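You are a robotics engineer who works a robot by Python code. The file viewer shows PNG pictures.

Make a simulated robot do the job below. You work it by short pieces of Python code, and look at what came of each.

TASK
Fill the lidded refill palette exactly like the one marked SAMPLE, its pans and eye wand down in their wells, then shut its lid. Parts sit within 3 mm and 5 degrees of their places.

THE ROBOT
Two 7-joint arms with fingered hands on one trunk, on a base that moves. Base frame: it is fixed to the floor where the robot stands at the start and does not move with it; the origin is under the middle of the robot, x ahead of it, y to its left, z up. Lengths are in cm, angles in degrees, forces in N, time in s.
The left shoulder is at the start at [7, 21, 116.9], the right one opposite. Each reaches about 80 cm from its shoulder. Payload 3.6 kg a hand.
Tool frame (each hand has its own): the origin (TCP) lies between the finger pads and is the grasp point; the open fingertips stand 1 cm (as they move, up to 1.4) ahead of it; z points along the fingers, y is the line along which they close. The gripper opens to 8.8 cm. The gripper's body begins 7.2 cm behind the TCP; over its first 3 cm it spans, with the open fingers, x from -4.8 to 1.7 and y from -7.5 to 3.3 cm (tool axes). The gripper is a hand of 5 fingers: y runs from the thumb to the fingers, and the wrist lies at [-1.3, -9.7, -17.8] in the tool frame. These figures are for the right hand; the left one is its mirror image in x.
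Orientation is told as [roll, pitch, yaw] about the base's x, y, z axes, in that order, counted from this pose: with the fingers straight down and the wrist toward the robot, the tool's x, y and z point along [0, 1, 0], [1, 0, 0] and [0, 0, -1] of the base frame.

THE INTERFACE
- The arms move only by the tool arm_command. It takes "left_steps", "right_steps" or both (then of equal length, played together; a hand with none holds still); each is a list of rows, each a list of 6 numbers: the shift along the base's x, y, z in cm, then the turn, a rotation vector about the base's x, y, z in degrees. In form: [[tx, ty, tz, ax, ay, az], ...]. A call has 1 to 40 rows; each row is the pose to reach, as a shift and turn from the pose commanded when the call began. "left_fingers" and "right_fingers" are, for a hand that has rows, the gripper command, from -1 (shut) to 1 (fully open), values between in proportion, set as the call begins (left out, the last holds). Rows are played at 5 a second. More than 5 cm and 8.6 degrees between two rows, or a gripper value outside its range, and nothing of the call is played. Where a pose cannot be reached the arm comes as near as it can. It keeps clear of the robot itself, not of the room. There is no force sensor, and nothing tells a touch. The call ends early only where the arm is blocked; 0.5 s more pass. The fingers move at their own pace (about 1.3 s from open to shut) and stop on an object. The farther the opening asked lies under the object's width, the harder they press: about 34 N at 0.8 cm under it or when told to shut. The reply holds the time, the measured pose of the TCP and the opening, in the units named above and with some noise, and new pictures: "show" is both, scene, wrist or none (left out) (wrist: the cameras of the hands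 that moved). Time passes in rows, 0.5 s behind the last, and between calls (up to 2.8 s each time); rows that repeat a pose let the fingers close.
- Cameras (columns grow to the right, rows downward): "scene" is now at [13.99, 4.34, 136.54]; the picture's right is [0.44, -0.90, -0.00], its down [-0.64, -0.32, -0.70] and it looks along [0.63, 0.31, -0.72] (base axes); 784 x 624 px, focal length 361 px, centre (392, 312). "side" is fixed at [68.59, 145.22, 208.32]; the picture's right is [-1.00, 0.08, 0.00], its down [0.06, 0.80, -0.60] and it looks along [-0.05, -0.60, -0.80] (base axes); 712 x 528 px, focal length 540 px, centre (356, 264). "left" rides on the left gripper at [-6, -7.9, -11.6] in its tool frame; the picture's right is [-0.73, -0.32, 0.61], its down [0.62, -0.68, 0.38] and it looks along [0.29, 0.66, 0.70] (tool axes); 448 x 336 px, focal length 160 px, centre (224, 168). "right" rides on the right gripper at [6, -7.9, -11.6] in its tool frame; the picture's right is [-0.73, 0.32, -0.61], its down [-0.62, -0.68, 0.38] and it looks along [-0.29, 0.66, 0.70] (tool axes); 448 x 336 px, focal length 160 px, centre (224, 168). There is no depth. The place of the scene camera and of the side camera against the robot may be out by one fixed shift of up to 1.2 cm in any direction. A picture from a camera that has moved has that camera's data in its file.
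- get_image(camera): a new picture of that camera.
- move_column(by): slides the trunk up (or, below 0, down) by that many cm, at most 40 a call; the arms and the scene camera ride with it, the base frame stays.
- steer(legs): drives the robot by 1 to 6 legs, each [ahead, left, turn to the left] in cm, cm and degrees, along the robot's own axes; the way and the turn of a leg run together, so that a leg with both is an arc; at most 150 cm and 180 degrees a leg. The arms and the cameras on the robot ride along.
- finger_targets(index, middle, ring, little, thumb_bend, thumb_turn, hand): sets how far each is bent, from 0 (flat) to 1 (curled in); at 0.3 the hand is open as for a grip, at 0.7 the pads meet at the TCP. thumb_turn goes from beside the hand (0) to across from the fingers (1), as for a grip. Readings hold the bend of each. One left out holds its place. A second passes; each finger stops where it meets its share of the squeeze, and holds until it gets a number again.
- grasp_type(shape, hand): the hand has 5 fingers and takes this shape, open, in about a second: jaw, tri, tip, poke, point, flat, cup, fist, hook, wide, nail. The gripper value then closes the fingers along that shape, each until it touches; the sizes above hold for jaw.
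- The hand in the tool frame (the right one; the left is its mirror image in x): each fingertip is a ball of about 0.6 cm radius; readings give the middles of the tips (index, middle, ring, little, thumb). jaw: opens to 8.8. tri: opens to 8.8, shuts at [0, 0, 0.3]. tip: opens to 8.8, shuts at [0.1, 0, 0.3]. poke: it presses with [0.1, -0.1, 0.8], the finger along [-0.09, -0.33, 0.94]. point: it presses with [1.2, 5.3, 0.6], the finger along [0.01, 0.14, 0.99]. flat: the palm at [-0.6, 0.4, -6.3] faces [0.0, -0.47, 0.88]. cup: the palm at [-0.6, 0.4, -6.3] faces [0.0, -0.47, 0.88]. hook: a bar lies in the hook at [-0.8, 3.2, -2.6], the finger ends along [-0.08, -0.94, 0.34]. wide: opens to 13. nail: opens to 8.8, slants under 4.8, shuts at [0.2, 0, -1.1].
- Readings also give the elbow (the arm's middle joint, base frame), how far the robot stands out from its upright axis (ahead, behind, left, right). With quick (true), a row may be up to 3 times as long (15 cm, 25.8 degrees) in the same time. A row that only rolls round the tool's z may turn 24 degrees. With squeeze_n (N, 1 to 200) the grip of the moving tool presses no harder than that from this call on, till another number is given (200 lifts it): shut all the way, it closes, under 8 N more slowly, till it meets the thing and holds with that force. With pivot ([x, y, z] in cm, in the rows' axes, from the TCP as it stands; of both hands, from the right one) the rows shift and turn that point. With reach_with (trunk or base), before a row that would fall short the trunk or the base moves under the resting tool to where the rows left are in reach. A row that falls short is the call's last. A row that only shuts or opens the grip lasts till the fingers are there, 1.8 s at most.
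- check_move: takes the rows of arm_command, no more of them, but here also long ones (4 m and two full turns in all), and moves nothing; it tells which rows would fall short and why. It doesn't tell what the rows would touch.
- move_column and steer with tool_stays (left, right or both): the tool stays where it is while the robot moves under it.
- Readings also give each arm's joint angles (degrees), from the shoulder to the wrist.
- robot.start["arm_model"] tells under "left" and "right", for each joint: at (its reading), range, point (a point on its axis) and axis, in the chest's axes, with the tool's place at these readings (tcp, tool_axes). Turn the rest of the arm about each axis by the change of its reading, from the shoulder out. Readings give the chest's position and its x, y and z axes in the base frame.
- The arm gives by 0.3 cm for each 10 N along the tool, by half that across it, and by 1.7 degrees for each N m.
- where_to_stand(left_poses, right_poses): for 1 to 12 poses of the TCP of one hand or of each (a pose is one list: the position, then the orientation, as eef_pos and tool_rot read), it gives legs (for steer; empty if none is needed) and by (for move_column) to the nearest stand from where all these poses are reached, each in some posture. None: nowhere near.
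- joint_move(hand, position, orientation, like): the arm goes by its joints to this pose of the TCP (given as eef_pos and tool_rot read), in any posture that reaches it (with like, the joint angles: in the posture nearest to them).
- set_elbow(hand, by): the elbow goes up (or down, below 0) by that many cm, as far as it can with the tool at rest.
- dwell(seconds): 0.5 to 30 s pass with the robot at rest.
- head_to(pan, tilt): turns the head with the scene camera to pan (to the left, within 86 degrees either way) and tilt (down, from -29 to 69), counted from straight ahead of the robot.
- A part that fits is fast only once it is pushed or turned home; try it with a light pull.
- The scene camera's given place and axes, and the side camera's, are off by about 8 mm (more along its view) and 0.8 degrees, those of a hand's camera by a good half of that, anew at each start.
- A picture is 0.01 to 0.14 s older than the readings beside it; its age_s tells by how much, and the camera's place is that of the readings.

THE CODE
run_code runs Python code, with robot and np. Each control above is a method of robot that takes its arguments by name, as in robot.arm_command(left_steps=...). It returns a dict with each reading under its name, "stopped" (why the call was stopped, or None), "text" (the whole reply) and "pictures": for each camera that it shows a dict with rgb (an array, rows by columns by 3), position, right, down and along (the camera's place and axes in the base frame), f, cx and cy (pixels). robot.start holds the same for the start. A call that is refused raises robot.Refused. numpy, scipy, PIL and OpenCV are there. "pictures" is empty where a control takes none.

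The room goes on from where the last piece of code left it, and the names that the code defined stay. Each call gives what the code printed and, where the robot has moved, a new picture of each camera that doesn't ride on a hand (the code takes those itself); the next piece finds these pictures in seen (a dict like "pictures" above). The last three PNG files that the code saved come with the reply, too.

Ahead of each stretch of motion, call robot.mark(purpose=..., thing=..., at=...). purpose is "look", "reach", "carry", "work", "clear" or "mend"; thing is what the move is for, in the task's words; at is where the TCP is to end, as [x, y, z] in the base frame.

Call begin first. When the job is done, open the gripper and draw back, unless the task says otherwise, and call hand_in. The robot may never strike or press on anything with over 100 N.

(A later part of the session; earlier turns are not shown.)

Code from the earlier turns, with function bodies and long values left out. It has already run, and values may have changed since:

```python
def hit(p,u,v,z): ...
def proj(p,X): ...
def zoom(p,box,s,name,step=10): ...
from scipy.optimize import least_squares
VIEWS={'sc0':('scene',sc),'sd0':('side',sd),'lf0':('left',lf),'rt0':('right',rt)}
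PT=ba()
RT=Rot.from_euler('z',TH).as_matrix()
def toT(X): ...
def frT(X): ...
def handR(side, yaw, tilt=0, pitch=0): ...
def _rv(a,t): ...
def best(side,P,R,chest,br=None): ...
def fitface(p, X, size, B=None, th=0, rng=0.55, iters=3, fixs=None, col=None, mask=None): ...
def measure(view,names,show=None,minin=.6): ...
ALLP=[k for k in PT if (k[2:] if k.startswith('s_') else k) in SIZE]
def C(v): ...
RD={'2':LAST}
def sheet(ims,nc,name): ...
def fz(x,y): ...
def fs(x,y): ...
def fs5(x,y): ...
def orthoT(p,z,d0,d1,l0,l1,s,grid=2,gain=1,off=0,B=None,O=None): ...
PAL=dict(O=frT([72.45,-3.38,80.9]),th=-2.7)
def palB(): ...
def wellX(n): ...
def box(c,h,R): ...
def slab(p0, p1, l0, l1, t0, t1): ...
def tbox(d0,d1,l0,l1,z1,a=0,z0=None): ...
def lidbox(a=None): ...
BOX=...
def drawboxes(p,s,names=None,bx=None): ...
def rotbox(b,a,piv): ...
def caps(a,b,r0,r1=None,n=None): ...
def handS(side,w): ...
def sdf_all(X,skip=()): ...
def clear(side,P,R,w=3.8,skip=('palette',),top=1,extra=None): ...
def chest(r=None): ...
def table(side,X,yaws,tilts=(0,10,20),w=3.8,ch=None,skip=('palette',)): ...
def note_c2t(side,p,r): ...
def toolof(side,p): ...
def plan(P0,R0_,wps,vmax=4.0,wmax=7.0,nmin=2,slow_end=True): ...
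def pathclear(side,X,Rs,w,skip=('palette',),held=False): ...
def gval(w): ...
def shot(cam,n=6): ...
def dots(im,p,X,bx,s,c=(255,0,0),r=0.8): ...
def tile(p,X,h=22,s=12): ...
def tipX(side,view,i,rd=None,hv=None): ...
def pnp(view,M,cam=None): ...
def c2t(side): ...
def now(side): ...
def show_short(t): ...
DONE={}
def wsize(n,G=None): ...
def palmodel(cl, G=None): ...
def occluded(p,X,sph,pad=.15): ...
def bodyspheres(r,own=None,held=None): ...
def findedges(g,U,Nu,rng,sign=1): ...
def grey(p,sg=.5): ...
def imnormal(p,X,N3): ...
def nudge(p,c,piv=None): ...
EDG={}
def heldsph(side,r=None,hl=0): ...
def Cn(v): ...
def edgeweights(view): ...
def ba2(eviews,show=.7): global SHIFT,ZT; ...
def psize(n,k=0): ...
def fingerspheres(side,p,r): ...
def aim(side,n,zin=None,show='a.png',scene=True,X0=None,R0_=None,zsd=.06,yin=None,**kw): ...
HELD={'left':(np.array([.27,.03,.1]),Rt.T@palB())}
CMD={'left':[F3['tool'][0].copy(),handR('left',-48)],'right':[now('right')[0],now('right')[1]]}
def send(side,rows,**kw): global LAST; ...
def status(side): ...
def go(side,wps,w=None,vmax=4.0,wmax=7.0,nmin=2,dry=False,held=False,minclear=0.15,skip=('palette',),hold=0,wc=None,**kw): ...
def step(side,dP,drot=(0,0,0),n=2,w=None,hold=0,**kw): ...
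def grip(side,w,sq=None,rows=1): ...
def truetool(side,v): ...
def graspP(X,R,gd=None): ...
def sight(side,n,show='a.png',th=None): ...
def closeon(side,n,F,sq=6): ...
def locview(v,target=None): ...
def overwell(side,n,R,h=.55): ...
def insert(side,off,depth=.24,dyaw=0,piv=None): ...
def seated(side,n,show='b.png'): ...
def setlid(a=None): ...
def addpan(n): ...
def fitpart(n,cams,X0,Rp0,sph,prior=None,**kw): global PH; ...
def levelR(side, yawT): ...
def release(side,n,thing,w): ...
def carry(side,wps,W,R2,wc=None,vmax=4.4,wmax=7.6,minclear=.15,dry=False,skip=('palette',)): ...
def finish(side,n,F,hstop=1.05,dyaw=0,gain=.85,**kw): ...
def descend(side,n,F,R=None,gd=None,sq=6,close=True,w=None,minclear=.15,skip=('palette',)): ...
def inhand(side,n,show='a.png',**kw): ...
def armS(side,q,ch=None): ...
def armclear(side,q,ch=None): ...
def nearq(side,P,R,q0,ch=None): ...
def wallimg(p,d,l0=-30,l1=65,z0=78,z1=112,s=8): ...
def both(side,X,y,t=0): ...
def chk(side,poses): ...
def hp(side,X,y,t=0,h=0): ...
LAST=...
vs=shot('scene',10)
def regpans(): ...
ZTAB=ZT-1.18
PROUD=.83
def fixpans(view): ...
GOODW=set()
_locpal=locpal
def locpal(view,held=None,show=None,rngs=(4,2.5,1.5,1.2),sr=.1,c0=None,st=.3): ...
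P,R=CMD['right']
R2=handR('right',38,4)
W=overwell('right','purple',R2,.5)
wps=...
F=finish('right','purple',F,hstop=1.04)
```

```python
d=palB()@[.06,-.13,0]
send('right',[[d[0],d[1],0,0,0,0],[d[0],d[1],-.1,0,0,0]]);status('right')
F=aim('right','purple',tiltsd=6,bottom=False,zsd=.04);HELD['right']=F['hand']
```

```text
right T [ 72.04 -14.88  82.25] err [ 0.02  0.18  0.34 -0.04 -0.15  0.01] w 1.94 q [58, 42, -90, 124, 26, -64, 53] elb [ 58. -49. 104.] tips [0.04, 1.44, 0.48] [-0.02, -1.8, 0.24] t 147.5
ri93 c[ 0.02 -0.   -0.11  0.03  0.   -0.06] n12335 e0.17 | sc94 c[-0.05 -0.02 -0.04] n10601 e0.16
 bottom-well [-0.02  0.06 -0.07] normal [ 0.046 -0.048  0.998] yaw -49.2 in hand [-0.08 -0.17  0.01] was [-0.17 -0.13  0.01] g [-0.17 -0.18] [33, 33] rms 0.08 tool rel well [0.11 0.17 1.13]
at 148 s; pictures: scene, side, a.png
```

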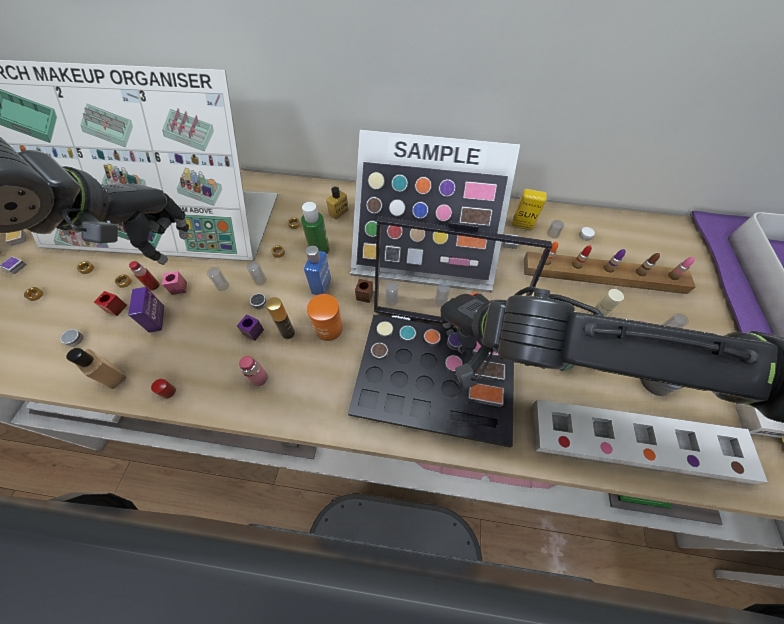

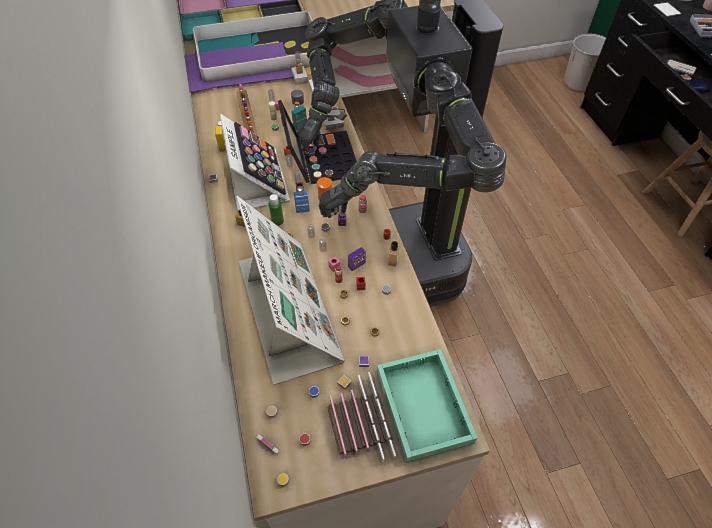

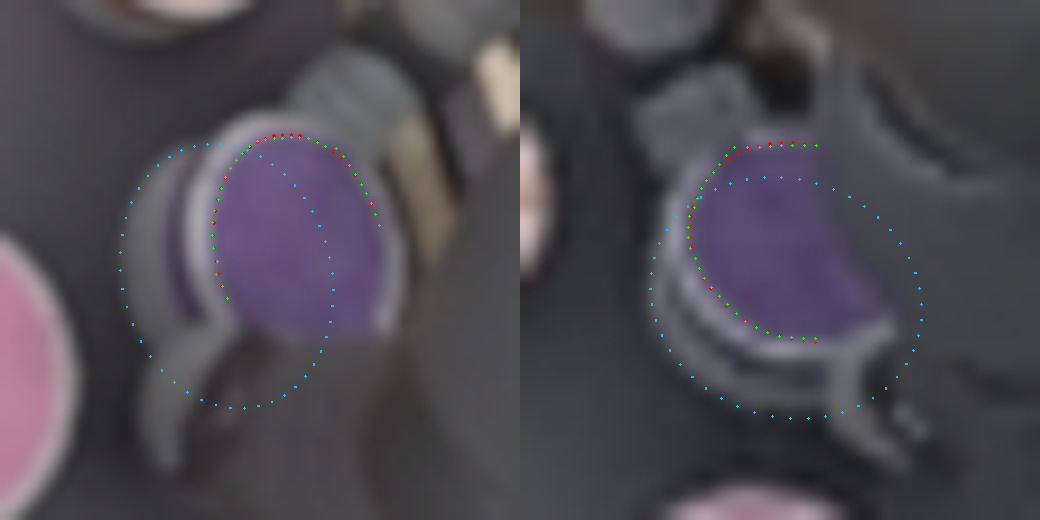

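```python
robot.mark(purpose='mend',thing='purple round pan',at=(wellX('purple')+[0,0,.9]).round(1).tolist())
d=palB()@[-.02,-.04,0]
send('right',[[0,0,.35,0,0,0],[d[0],d[1],.4,0,0,0],[d[0],d[1],.3,0,0,0],[d[0],d[1],.15,0,0,0]]);status('right')
F=aim('right','purple',tiltsd=6,bottom=False,zsd=.04);HELD['right']=F['hand']
```

```text
right T [ 71.92 -15.06  82.17] err [-0.08  0.04  0.12 -0.14 -0.11 -0.04] w 1.86 q [58, 43, -90, 125, 26, -64, 53] elb [ 59. -50. 104.] tips [0.04, 1.44, 0.48] [-0.11, -1.79, 0.37] t 148.7
ri95 c[ 0.04  0.08 -0.    0.02  0.02 -0.09] n12336 e0.17 | sc96 c[-0.05 -0.03 -0.04] n10600 e0.15
 bottom-well [-0.02 -0.06 -0.08] normal [ 0.067 -0.054  0.996] yaw -49.3 in hand [-0.13 -0.1   0.05] was [-0.08 -0.17  0.01] g [-0.18 -0.18] [32, 31] rms 0.07 tool rel well [0.05 0.04 1.16]
at 149 s; pictures: scene, side, a.png
```

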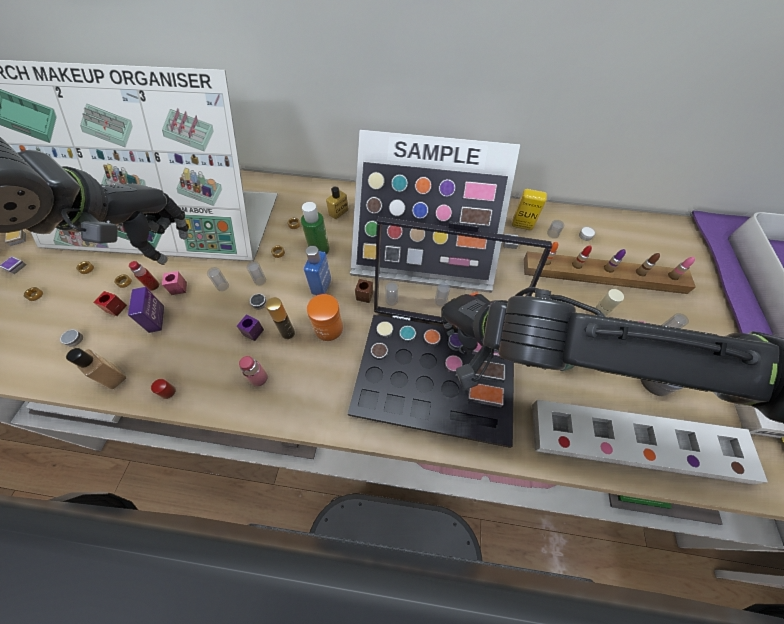

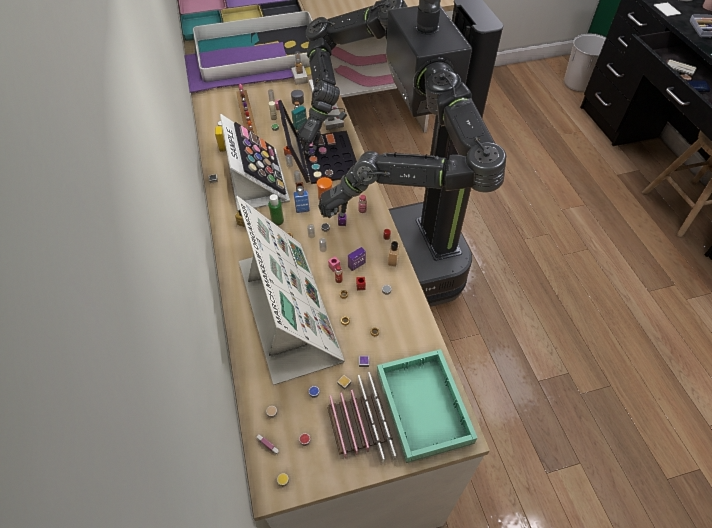

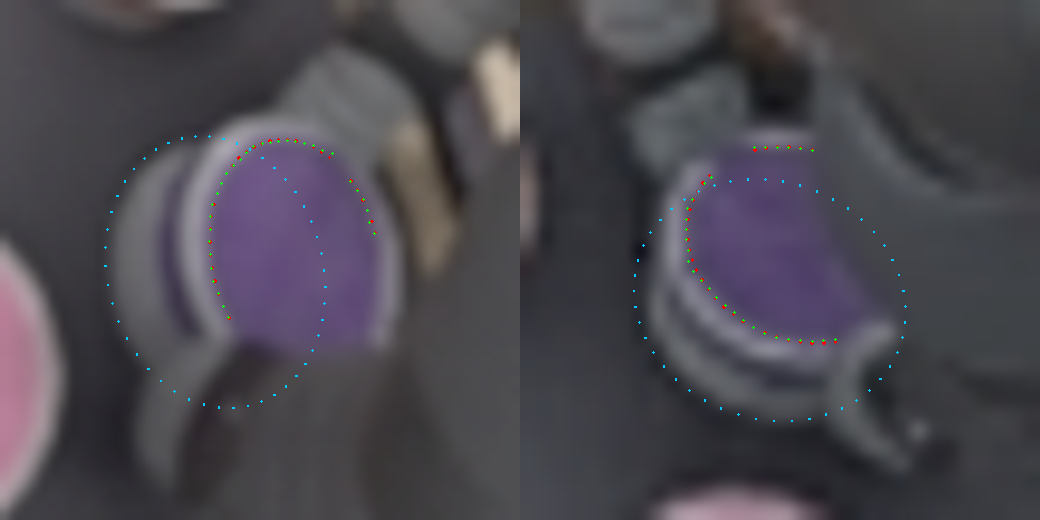

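```python
print(release('right','purple','purple round pan',3.4))
table('right',wellX('white')+[0,0,.7],range(30,61,5),(0,),3.5)
```

```text
right T [ 71.94 -15.1   82.22] err [-0.06  0.    0.1  -0.17 -0.09 -0.05] w 3.25 q [58, 43, -90, 125, 26, -64, 53] elb [ 59. -50. 104.] tips [-0.02, 2.21, 0.44] [-0.02, -2.41, 0.22] t 150.5
ri97 seated? top-well [ 0.   -0.01  0.8 ] normal [ 0.    -0.013  1.   ] yaw 0.0 [-0.21] [44] 0.06
True
  t 0 30:0.4w_teal/in[19] 35:0.6w_teal/in[21] 40:0.8w_teal/in[22] 45:0.8w_brow/in[22] 50:0.6w_brow/in[23] 55:0.4w_brow/in[24] 60:0.2w_brow/in[25]
at 151 s; pictures: scene, side, b.png
```

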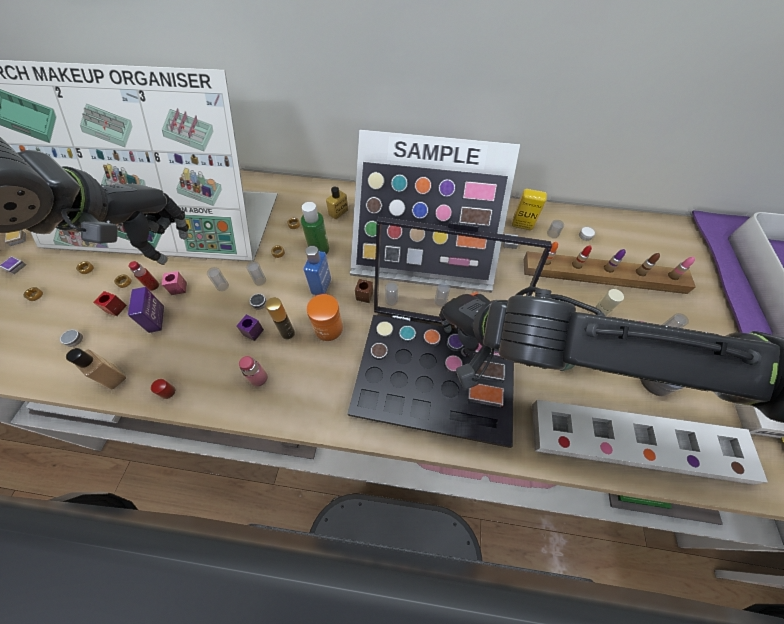

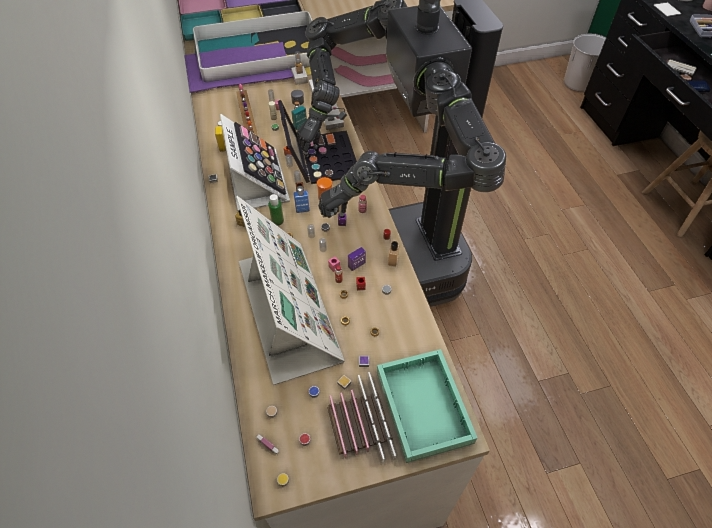

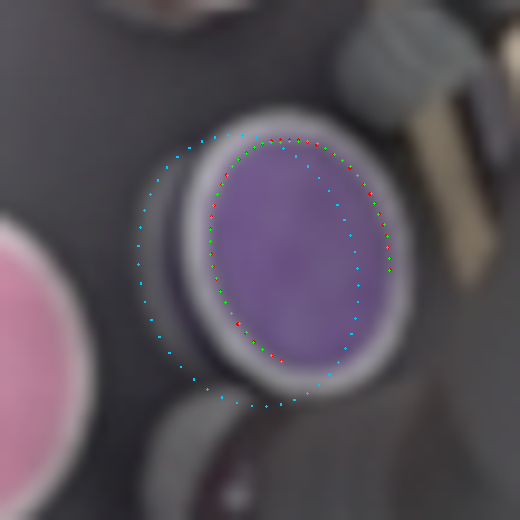

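```python
robot.mark(purpose='reach',thing='white round pan',at=PT['white'].round(1).tolist())
P,R=CMD['right'];R2=handR('right',10,0);G=graspP(PT['white'],R2)
wps=[(P+frT([-.3,0,3]),R),(frT([70,-22,89.5]),handR('right',40,3)),(frT([73,-32,92]),handR('right',36,2)),(frT([88,-38,92]),handR('right',20,0)),(G+frT([-2,0,8]),R2),(G+[0,0,5],R2),(G+[0,0,2.4],R2)]
go('right',wps,w=3.9,minclear=.05)
F=sight('right','white')
```

```text
rows 16 clear ((0.47, 'lidB', 'index'), '0/50') 
right T [100.43 -40.07  83.6 ] err [ 0.1  -0.22 -0.1  -0.26  0.26  0.24] w 3.67 q [70, 37, -80, 50, 76, -41, 5] elb [ 62. -47. 108.] tips [0.05, 2.49, 0.4] [-0.1, -2.61, 0.27] t 154.3
ri98 c [ 0.09 -0.02 -0.04  0.    0.    0.  ] lm 0 | part T [100.5  -39.84  81.27] moved [ 0.17  0.   -0.  ] yaw 0.0 [-0.05] [60] 0.08 | tool-cmd [ 0.1  -0.22 -0.1 ]
at 154 s; pictures: scene, side, a.png
```

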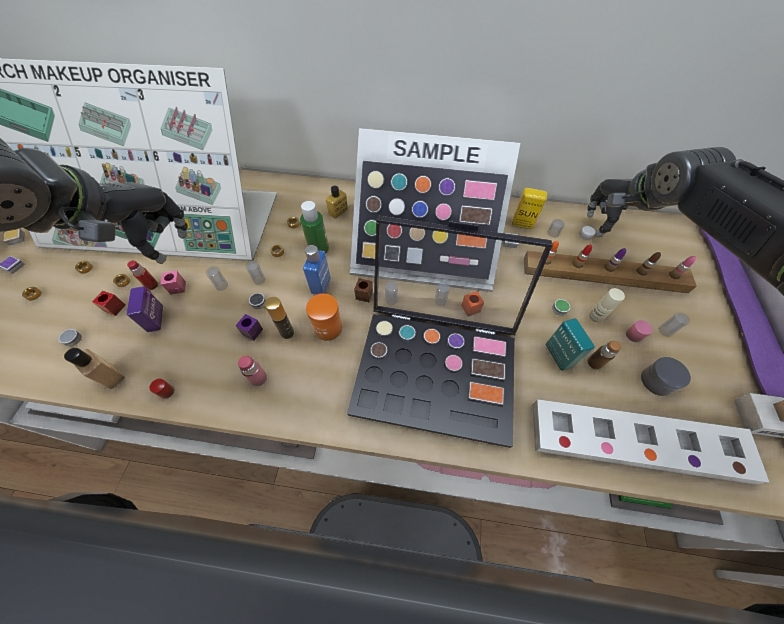

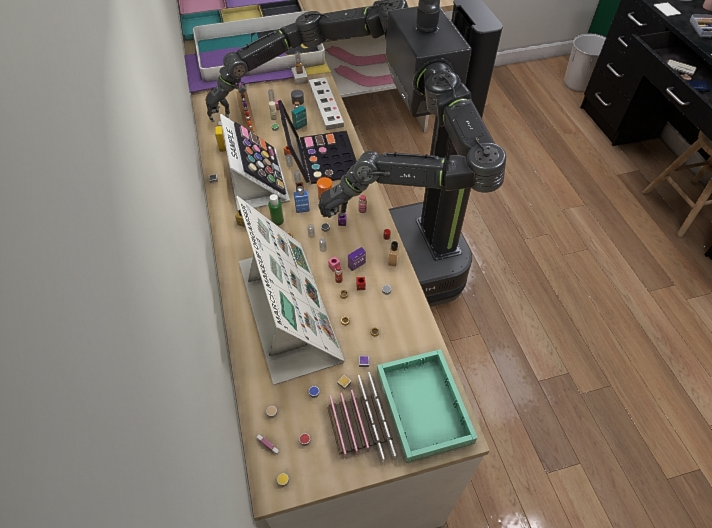

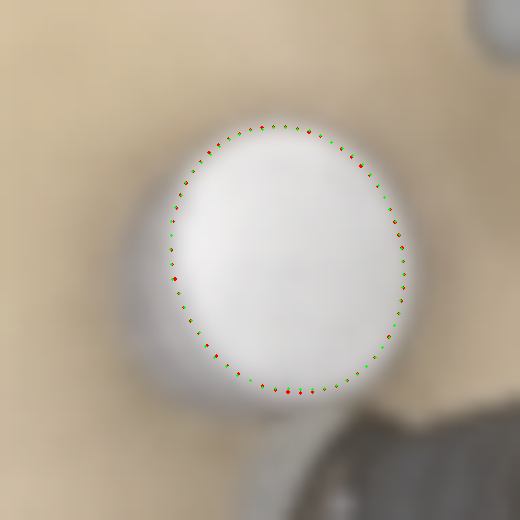

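```python
fixpans(shot('scene',8))
F['X']=F['X']-frT([.06,0,0])
descend('right','white',F,gd=.25)
assert 1.6<LAST['right_width']<2.7 and HELD['right'][0][2]<.3
robot.mark(purpose='carry',thing='white round pan',at=(wellX('white')+[0,0,.9]).round(1).tolist())
P,R=CMD['right'];R2=handR('right',43,0);HELD['right']=(HELD['right'][0],R.T@RT);W=overwell('right','white',R2,.5)
wps=[(P+[0,0,4.5],R),(P+frT([-2.5,0,9.5]),R),(frT([88,-38,92.5]),handR('right',20,0)),(frT([73,-32,92]),handR('right',36,0)),(frT([68.5,-18,89]),R2),(W+frT([0,-1,4]),R2),(W+[0,0,2.5],R2)]
carry('right',wps,W,R2)
F=aim('right','white',tiltsd=3);HELD['right']=F['hand']
```

```text
{'brown': [-0.08, -0.01], 'orange': [0.05, -0.04], 'cream': [0.01, -0.06], 'rbrown': [0.0, -0.01], 'rorange': [0.03, 0.09], 'pink': [-0.03, -0.04], 'teal': [-0.05, 0.06], 'purple': [-0.06, -0.01]}
rows 4 clear ((4.23, 'cap5', 'index'), '48/50') 
right T [100.33 -39.68  81.37] err [-0.04  0.01 -0.05 -0.23  0.25  0.13] w 3.67 q [68, 35, -80, 47, 76, -39, 4] elb [ 63. -46. 107.] tips [0.05, 2.49, 0.4] [-0.1, -2.61, 0.27] t 155.4
right T [100.33 -39.66  81.37] err [-0.04  0.03 -0.04 -0.27  0.24  0.16] w 2.0 q [68, 35, -80, 47, 76, -39, 4] elb [ 63. -46. 107.] tips [-0.04, 1.44, 0.28] [0.05, -1.84, 0.32] t 156.8
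ri100 c [0.06 0.02 0.02 0.   0.   0.  ] lm 0 in hand [-0.28  0.01  0.11] tilt 4.1 [-0.03] [25] 0.15 tool-cmd [-0.04  0.03 -0.04]
rows 21 clear ((0.86, 'w_brown', 'index'), '50/51') 
right T [68.08 -6.82 82.83] err [-0.1   0.06  0.01 -0.09  0.11 -0.05] w 1.85 q [58, 30, -92, 124, 27, -69, 57] elb [ 61. -44. 102.] tips [-0.08, 1.48, 0.44] [-0.03, -1.8, 0.24] t 161.2
ri101 c[ 0.08 -0.06  0.04 -0.01  0.06 -0.01] n4372 e0.16 | sc102 c[-0.04 -0.02 -0.02] n7413 e0.15
 bottom-well [-0.12 -0.07  0.62] normal [0.029 0.022 0.999] yaw 35.8 in hand [-0.32 -0.02  0.03] was [-0.28  0.01  0.11] g [-0.03 -0.03] [25, 13, 20, 12] rms 0.1 tool rel well [-0.3   0.19  1.85]
at 161 s; pictures: scene, side, b.png, a.png
```

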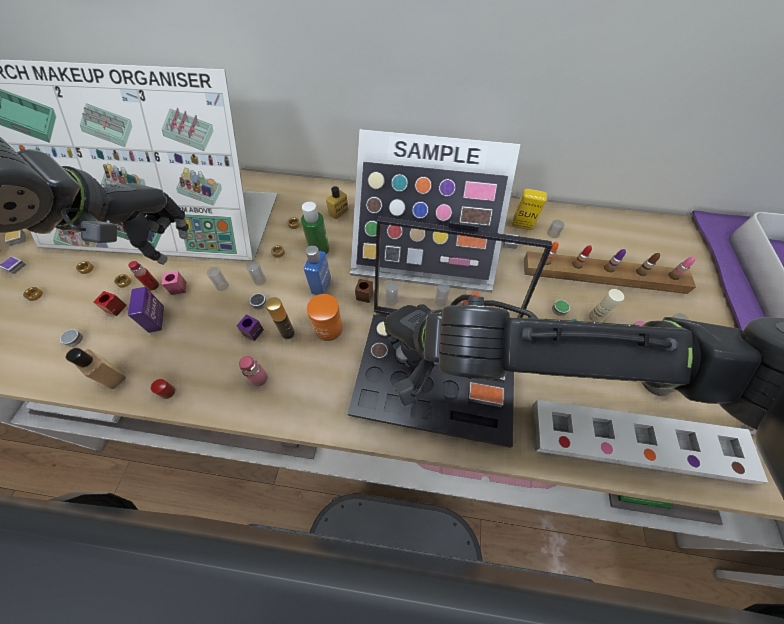

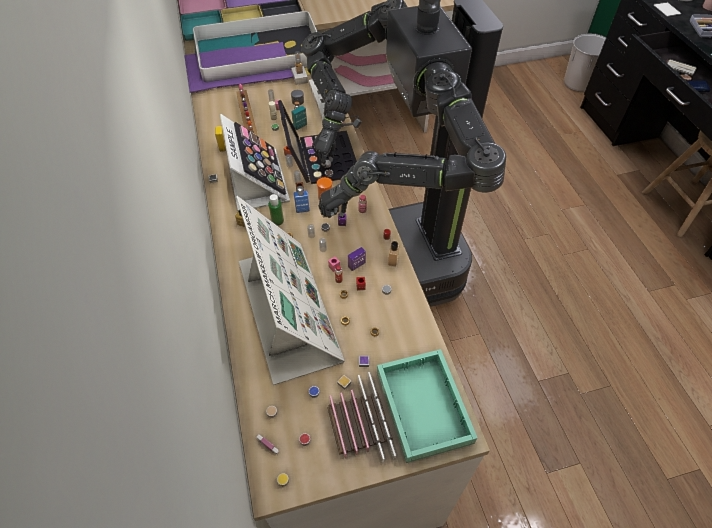

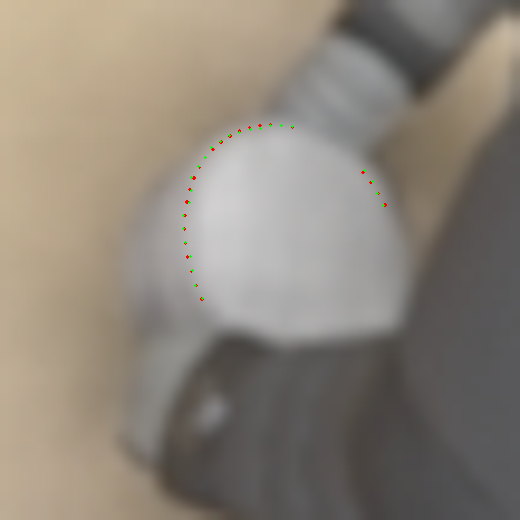

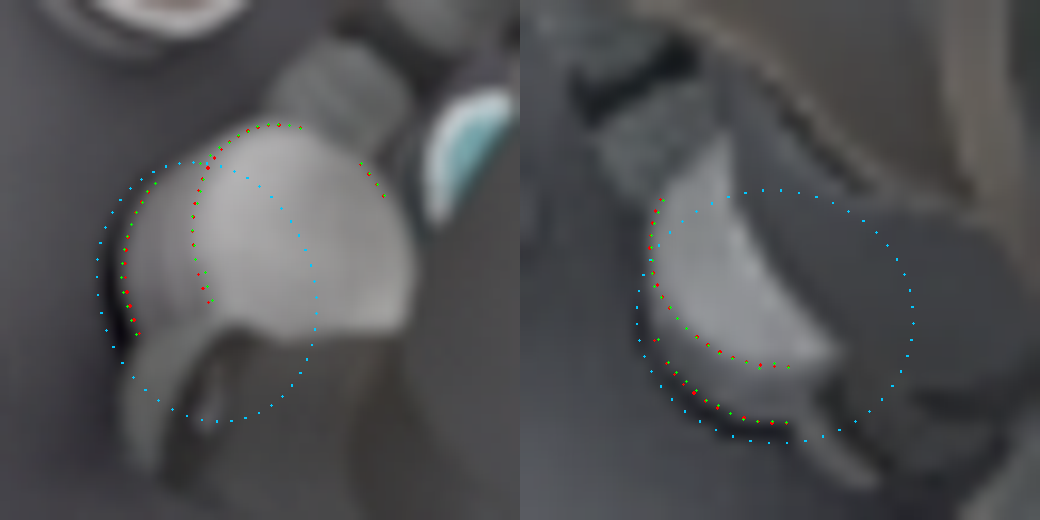

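```python
def hover(side,n,F,h=.14,gain=.8,dyaw=0,**kw):
    off=F['off'];step(side,palB()@[-off[0]*gain,-off[1]*gain,h-off[2]],(0,0,dyaw),n=2,hold=1)
    G=aim(side,n,**{'tiltsd':3,'show':None,**kw});HELD[side]=G['hand'];return G
F=hover('right','white',F)
if np.hypot(*F['off'][:2])<.16: F=finish('right','white',F,hstop=1.1)
```

```text
right T [68.14 -6.76 82.38] err [-0.14  0.07  0.04  0.03  0.24 -0.12] w 1.89 q [57, 30, -92, 123, 26, -68, 57] elb [ 61. -43. 102.] tips [-0.08, 1.48, 0.44] [-0.03, -1.8, 0.24] t 162.0
ri103 c[ 0.11  0.09 -0.02 -0.05 -0.02  0.06] n4366 e0.15 | sc104 c[-0.04 -0.03 -0.03] n8407 e0.14
 bottom-well [ 0.03 -0.05  0.11] normal [0.017 0.046 0.999] yaw 35.8 in hand [-0.36 -0.01  0.04] was [-0.32 -0.02  0.03] g [-0.01 -0.03] [23, 11, 20, 7] rms 0.11 tool rel well [-0.2   0.26  1.35]
right T [68.09 -6.72 82.16] err [-0.17  0.06  0.08 -0.06  0.17 -0.15] w 1.89 q [57, 30, -92, 122, 26, -68, 57] elb [ 61. -44. 102.] tips [-0.08, 1.48, 0.44] [-0.03, -1.8, 0.24] t 162.9
ri105 c[ 0.13  0.07 -0.04 -0.03 -0.    0.05] n4378 e0.16 | sc106 c[-0.04 -0.02 -0.02] n7400 e0.14
 bottom-well [ 0.01  0.02 -0.06] normal [0.015 0.053 0.998] yaw 35.8 in hand [-0.34 -0.04  0.01] was [-0.36 -0.01  0.04] g [-0.01 -0.02] [23, 19] rms 0.11 tool rel well [-0.18  0.34  1.15]
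at 163 s; pictures: scene, side, a.png
```

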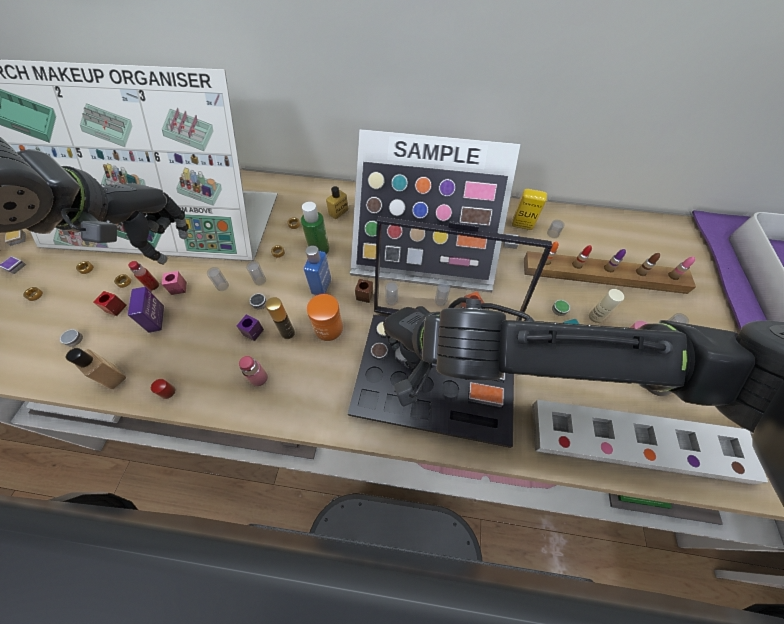

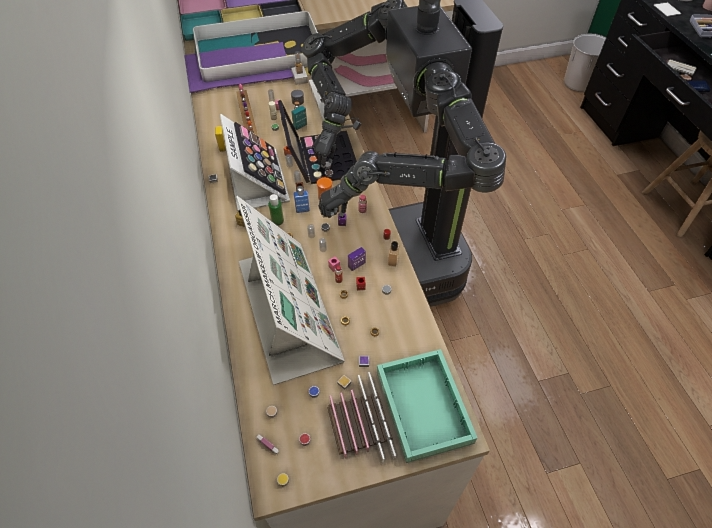

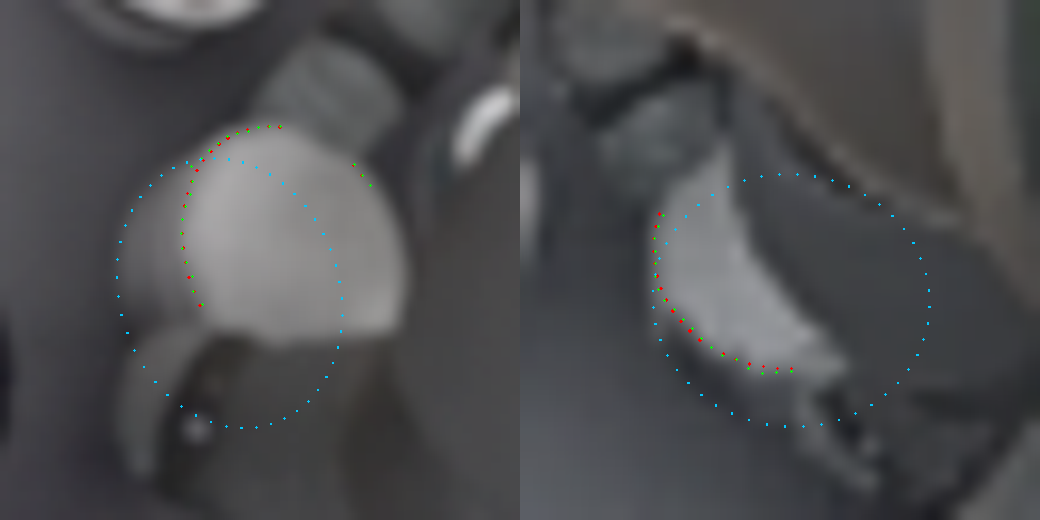

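```python
print(release('right','white','white round pan',3.4))
for vv in('ri84','ri87'):
    p=Cn(vv);f=fitface(p,PT['silver'],(1.25,1.25),th=0,rng=.5,iters=4);print(vv,toT(f['X']).round(2),round(f['th'],1),round(f['g'],2),round(f['inl'],2))
print('sun foot',[toT(hit(Cn('ri87'),a/2.5,b/2.5,ZTAB)).round(1) for a,b in[(727,706),(724,800)]],'base corner',toT(hit(Cn('ri87'),738/2.5,625/2.5,80.5)).round(1))
for y in(-5,0,5):
  for t in(-6,-3,0,3):
    R2=handR('right',y,t);G=graspP(PT['silver'],R2);q=nearq('right',G,R2,np.array([68,35,-80,55,70,-40,15.]))
    print(y,t,clear('right',G,R2,3.4,top=3),armclear('right',q))
```

```text
right T [68.09 -6.75 82.21] err [-0.17  0.03  0.06 -0.08  0.19 -0.15] w 3.22 q [57, 30, -92, 123, 26, -68, 57] elb [ 61. -44. 102.] tips [0.05, 2.31, 0.37] [-0.02, -2.43, 0.31] t 164.6
ri107 seated? top-well [-0.    0.04  0.89] normal [0.031 0.038 0.999] yaw -0.0 [0.01] [32] 0.08
True
ri84 [ 96.06 -24.77  81.27] -1.5 -0.07 0.91
ri87 [ 96.03 -24.81  81.27] 1.1 0.03 1.0
sun foot [array([100.8, -25.5,  80.1]), array([100.8, -29.6,  80.1])] base corner [101.  -20.9  80.5]
-5 -6 [(1.01, 'sun', 'curled'), (1.55, 'lidT', 'wrist'), (1.55, 'lidglass', 'wrist')] (0.7, 'lidT')
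-5 -3 [(1.01, 'sun', 'curled'), (1.43, 'lidT', 'wrist'), (1.43, 'lidglass', 'wrist')] (0.7, 'lidglass')
-5 0 [(1.01, 'sun', 'curled'), (1.43, 'lidT', 'wrist'), (1.43, 'lidglass', 'wrist')] (0.7, 'lidT')
-5 3 [(1.01, 'sun', 'curled'), (1.18, 'sample', 'palm'), (1.47, 'lidT', 'wrist')] (0.3, 'lidT')
0 -6 [(0.86, 'sun', 'palm'), (2.02, 'rack', 'thumb'), (2.08, 'lidT', 'wrist')] (1.2, 'lidR')
0 -3 [(0.9, 'sun', 'palm'), (1.77, 'lidT', 'wrist'), (1.78, 'lidglass', 'wrist')] (1.0, 'lidR')
0 0 [(0.94, 'sun', 'palm'), (1.58, 'lidT', 'wrist'), (1.58, 'lidglass', 'wrist')] (0.9, 'lidR')
0 3 [(0.95, 'sun', 'curled'), (1.41, 'sample', 'palm'), (1.5, 'lidT', 'wrist')] (0.8, 'lidR')
5 -6 [(0.53, 'sun', 'palm'), (1.93, 'rack', 'thumb'), (2.13, 'lip1', 'flange')] (1.7, 'lidT')
5 -3 [(0.6, 'sun', 'palm'), (1.95, 'rack', 'thumb'), (2.27, 'lidT', 'wrist')] (1.4, 'lidR')
5 0 [(0.68, 'sun', 'palm'), (1.9, 'lidT', 'wrist'), (1.9, 'lidglass', 'wrist')] (1.1, 'lidR')
5 3 [(0.77, 'sun', 'palm'), (1.6, 'sample', 'palm'), (1.63, 'lidT', 'wrist')] (1.0, 'lidR')
at 165 s; pictures: scene, side, b.png
```

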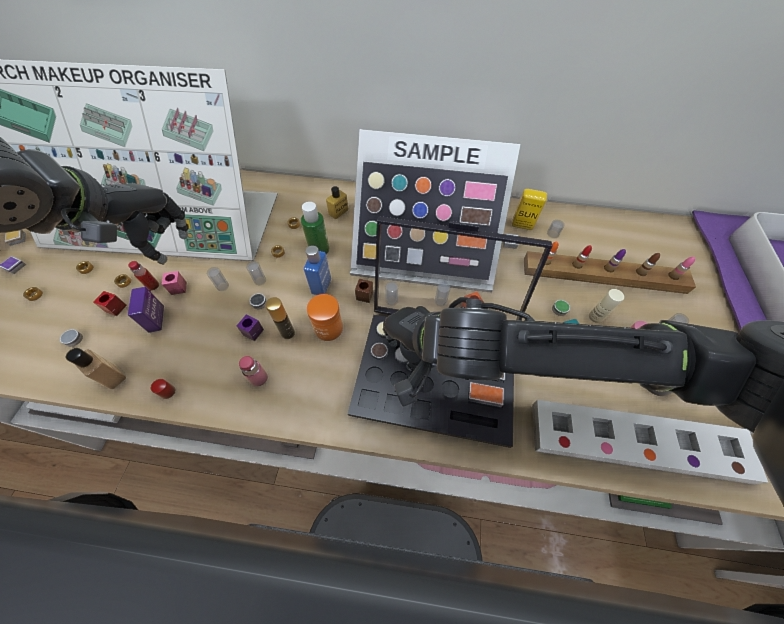

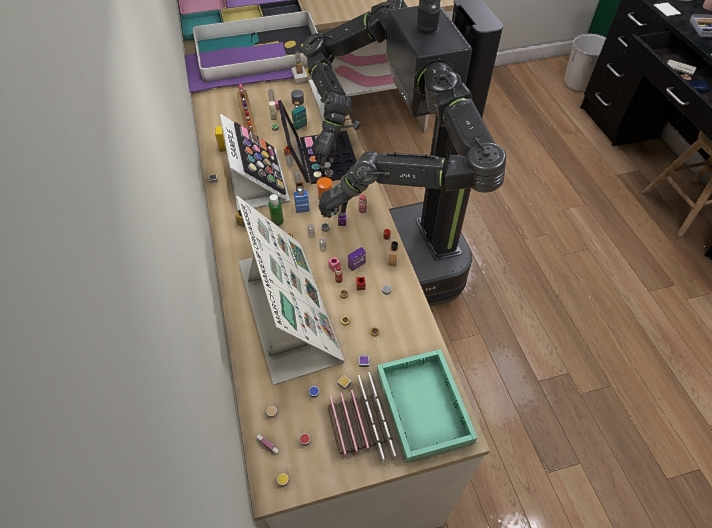

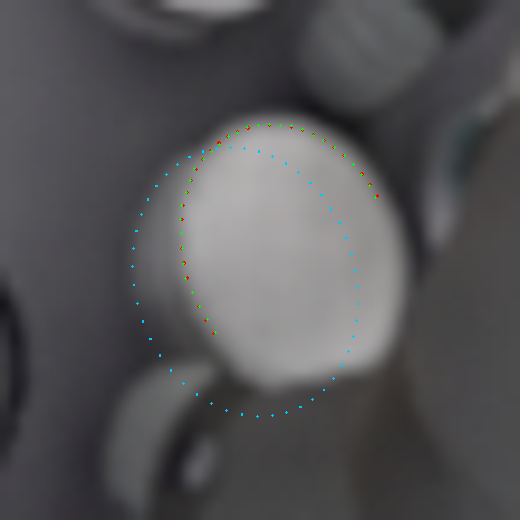

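```python
BOX['sun']=tbox(100.6,102.7,-29.6,-25.4,88.4,-2)
robot.mark(purpose='reach',thing='silver square pan',at=PT['silver'].round(1).tolist())
P,R=CMD['right'];R2=handR('right',1,-5);G=graspP(PT['silver'],R2)
wps=[(P+[0,0,3],R),(frT([68.5,-18,89]),handR('right',42,0)),(frT([73,-33,93]),handR('right',30,-2)),(frT([86,-35,94]),handR('right',10,-4)),(frT([95,-27.5,92.5]),R2),(G+frT([-.3,-.3,7]),R2),(G+[0,0,2.4],R2)]
go('right',wps,w=3.5,minclear=.05)
F=sight('right','silver');print(armclear('right',LAST['right_joint angles']))
zoom(VIEWS[F['view']][1],(0,0,448,336),2.5,'c.png',0)
```

```text
rows 19 clear ((0.3, 'w_white', 'thumb'), '0/50') 
right T [ 96.09 -24.66  83.51] err [ 0.04  0.14 -0.18 -0.01  0.24  0.16] w 3.26 q [69, 33, -84, 74, 48, -51, 55] elb [ 63. -45. 107.] tips [0.05, 2.31, 0.37] [0.03, -2.54, 0.31] t 168.9
ri108 c [ 0.05  0.01 -0.04  0.    0.    0.  ] lm 0 | part T [ 96.11 -24.77  81.27] moved [ 0.06 -0.    0.  ] yaw -0.7 [0.04] [27] 0.06 | tool-cmd [ 0.04  0.14 -0.18]
(1.7, 'lidR')
at 169 s; pictures: scene, side, a.png, c.png
```

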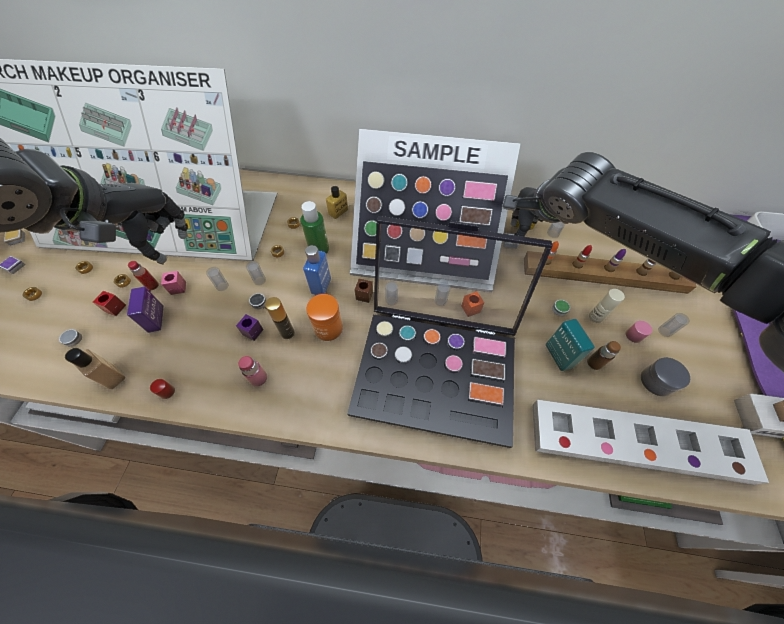

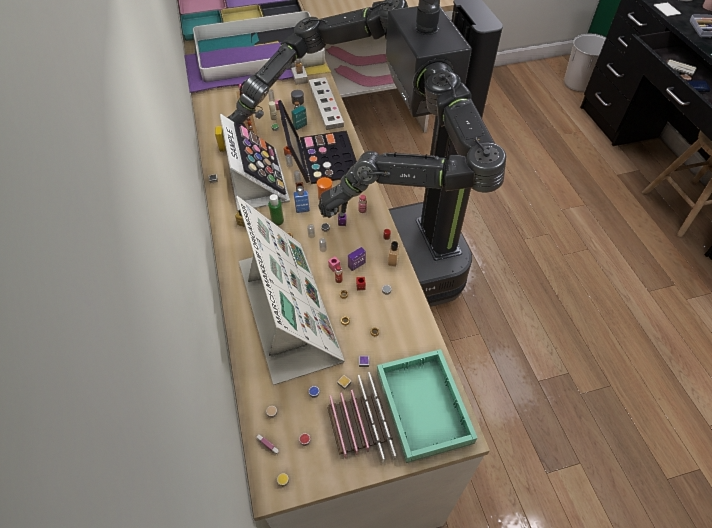

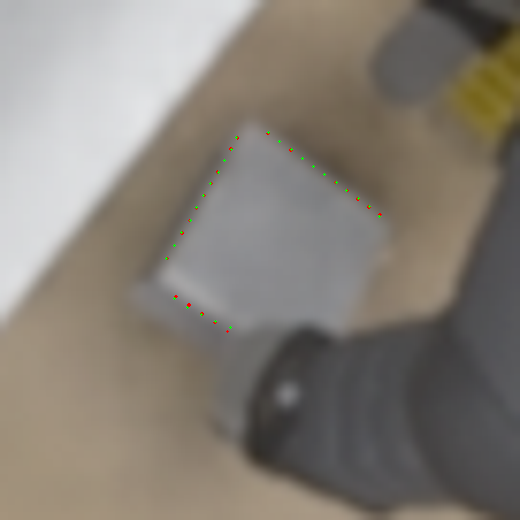

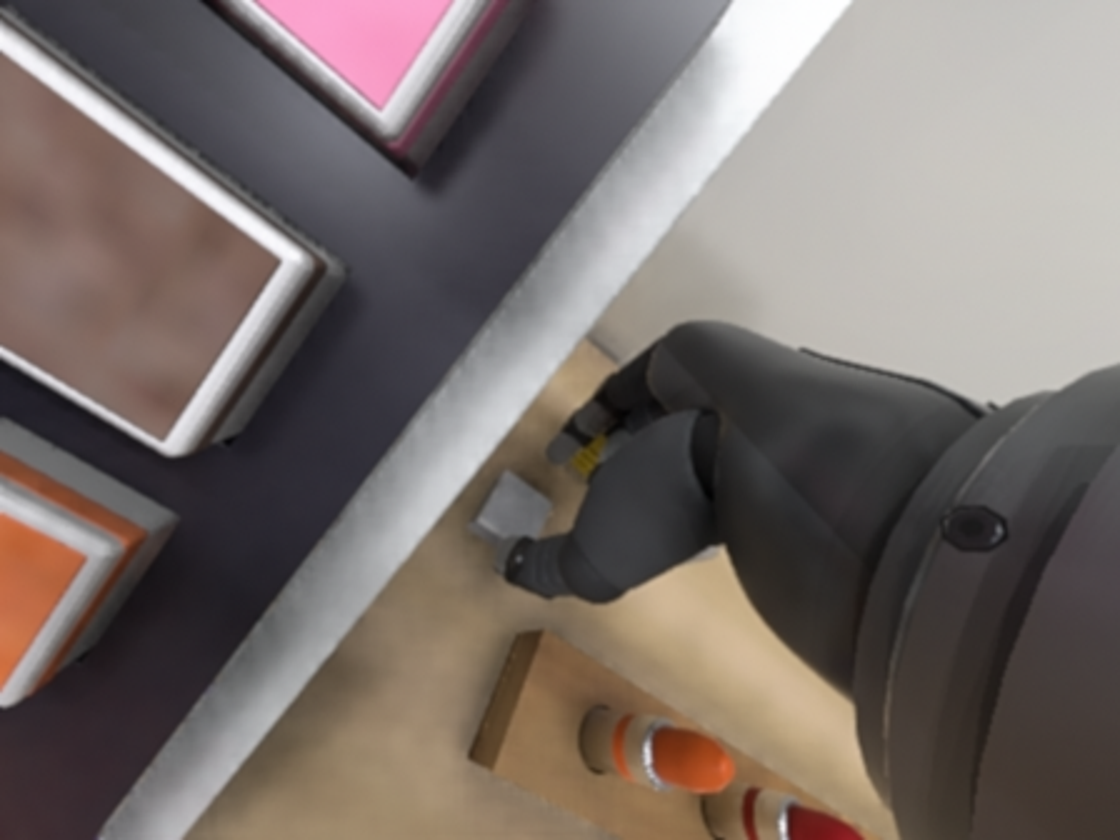

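```python
import inspect, time
print(toT(CMD['right'][0]), toT(F['X']), F['yaw'])
descend('right','silver',F,gd=.22)
```

```text
[ 96.05285665 -24.7993181   83.695     ] [ 96.114652   -24.77183976  81.26716984] -0.6926587880658579
rows 3 clear ((1.0, 'sun', 'curled'), '21/50') 
right T [ 96.01 -24.82  81.47] err [-0.07  0.08 -0.04  0.04  0.25  0.14] w 3.26 q [67, 32, -84, 72, 46, -49, 55] elb [ 63. -45. 106.] tips [0.05, 2.31, 0.37] [0.03, -2.54, 0.31] t 170.0
right T [ 96.07 -24.7   81.44] err [-0.02  0.2  -0.06 -0.03  0.24  0.12] w 1.82 q [67, 32, -84, 72, 46, -49, 55] elb [ 63. -45. 106.] tips [0.01, 1.47, 0.39] [0.01, -1.9, 0.29] t 171.4
ri109 c [ 0.03 -0.04  0.03  0.    0.    0.  ] lm 0 in hand [ 0.07 -0.16  0.19] tilt 2.6 [-0.] [21] 0.17 tool-cmd [-0.02  0.2  -0.06]
at 171 s; pictures: scene, side, b.png
```

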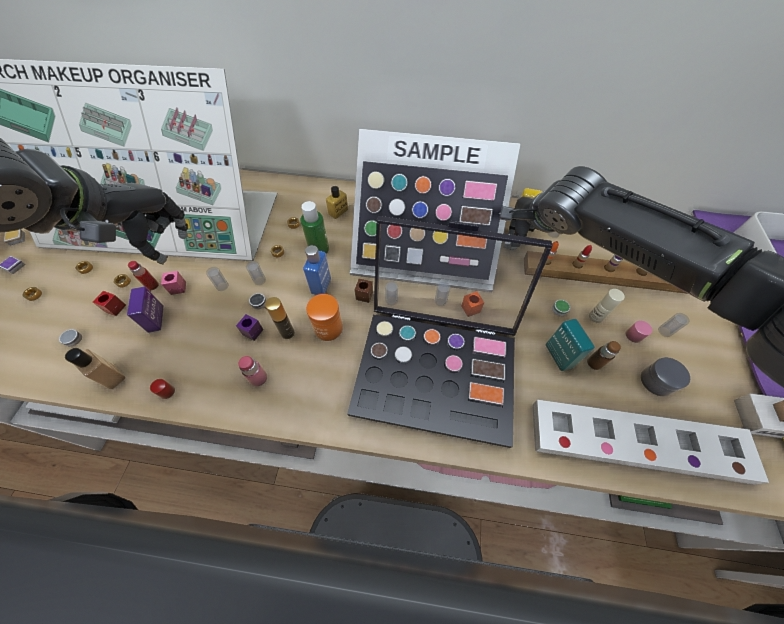

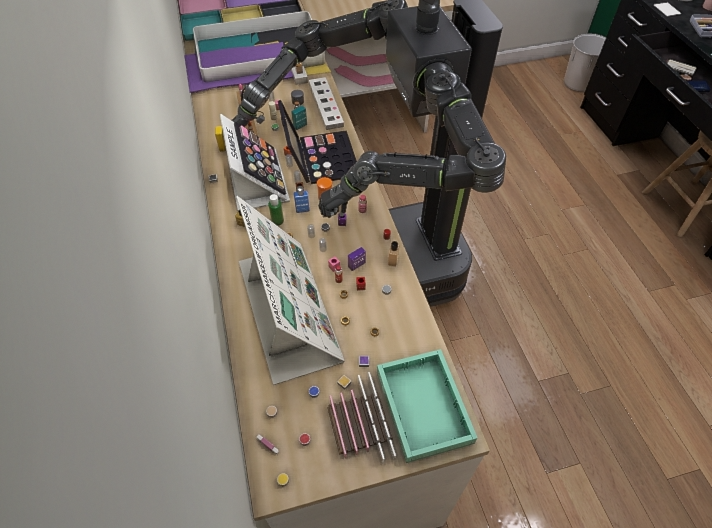

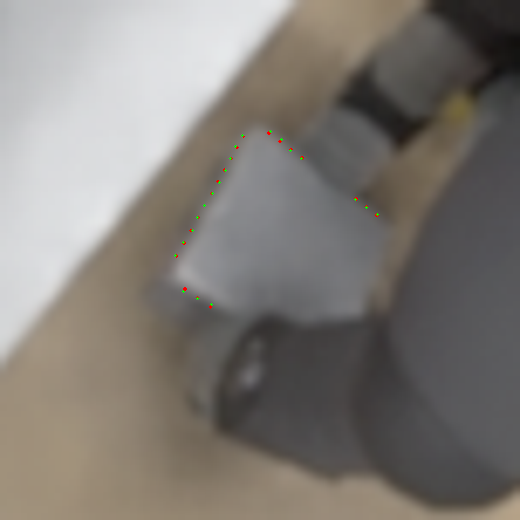

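```python
G=CMD['right'][0].copy();Rg=CMD['right'][1]
Xh,Rh=HELD['right']
print(toT(wellX('silver')),toT(wellX('charsq')),toT(wellX('gold')),toT(wellX('green')))
Rl=RT.T@Rg@Rh;print('part yaw now',np.degrees(np.arctan2(Rl[1,0],Rl[0,0])),Rl[:,2])
thp=np.degrees(np.arctan2((RT.T@palB())[1,0],(RT.T@palB())[0,0]));print(thp)
for y in (87,-3):
    R2=handR('right',y,-5);W=overwell('right','silver',R2,.5);print(y,toT(W),clear('right',W,R2,3.4,top=3),best('right',W,R2,chest(),-1))
yaw2=1+(thp+90-(-.7))
R2=handR('right',yaw2,-5);W=overwell('right','silver',R2,.5)
wps=[(G+frT([-.05,-.05,1.5]),Rg),(G+frT([-.3,-.3,7]),Rg),(frT([95,-27.5,92.5]),Rg),(frT([86,-35,94]),handR('right',10,-5)),(frT([73,-33,93]),handR('right',35,-5)),(frT([65,-20,89]),handR('right',70,-5)),(W+[0,0,3.5],R2)]
carry('right',wps,W,R2,dry=True)
```

```text
[ 60.39321667 -10.57776306  81.01415801] [60.58787504 -6.68262402 81.01415801] [60.78253342 -2.78748499 81.01415801] [64.67767245 -2.98214336 81.01415801]
part yaw now -0.10990599742294267 [-0.0374674  -0.03203187  0.99878434]
-2.8609588226007046
87 [ 60.49002701 -10.41976888  82.89270941] [(4.28, 'w_white', 'curled'), (4.56, 'w_rorange', 'thumb'), (5.34, 'w_pink', 'curled')] (array([  92.4620079 ,   30.85877992, -128.42377014,  127.11194739,
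         54.19164697,  -23.29907278,   26.96664804]), np.float64(16.888052609792112))
-3 [ 60.55121085 -10.6745734   82.89270941] [(4.11, 'w_rorange', 'curled'), (4.42, 'w_pink', 'curled'), (4.86, 'w_white', 'index')] (array([-32.19621948, -16.51541358, -38.03966205, 136.26345514,
       -40.2285685 , -76.62415472,  17.19752771]), np.float64(4.375845278230557))
rows 23 clear ((1.0, 'sun', 'curled'), '0/51')
at 171 s; pictures: scene, side
```

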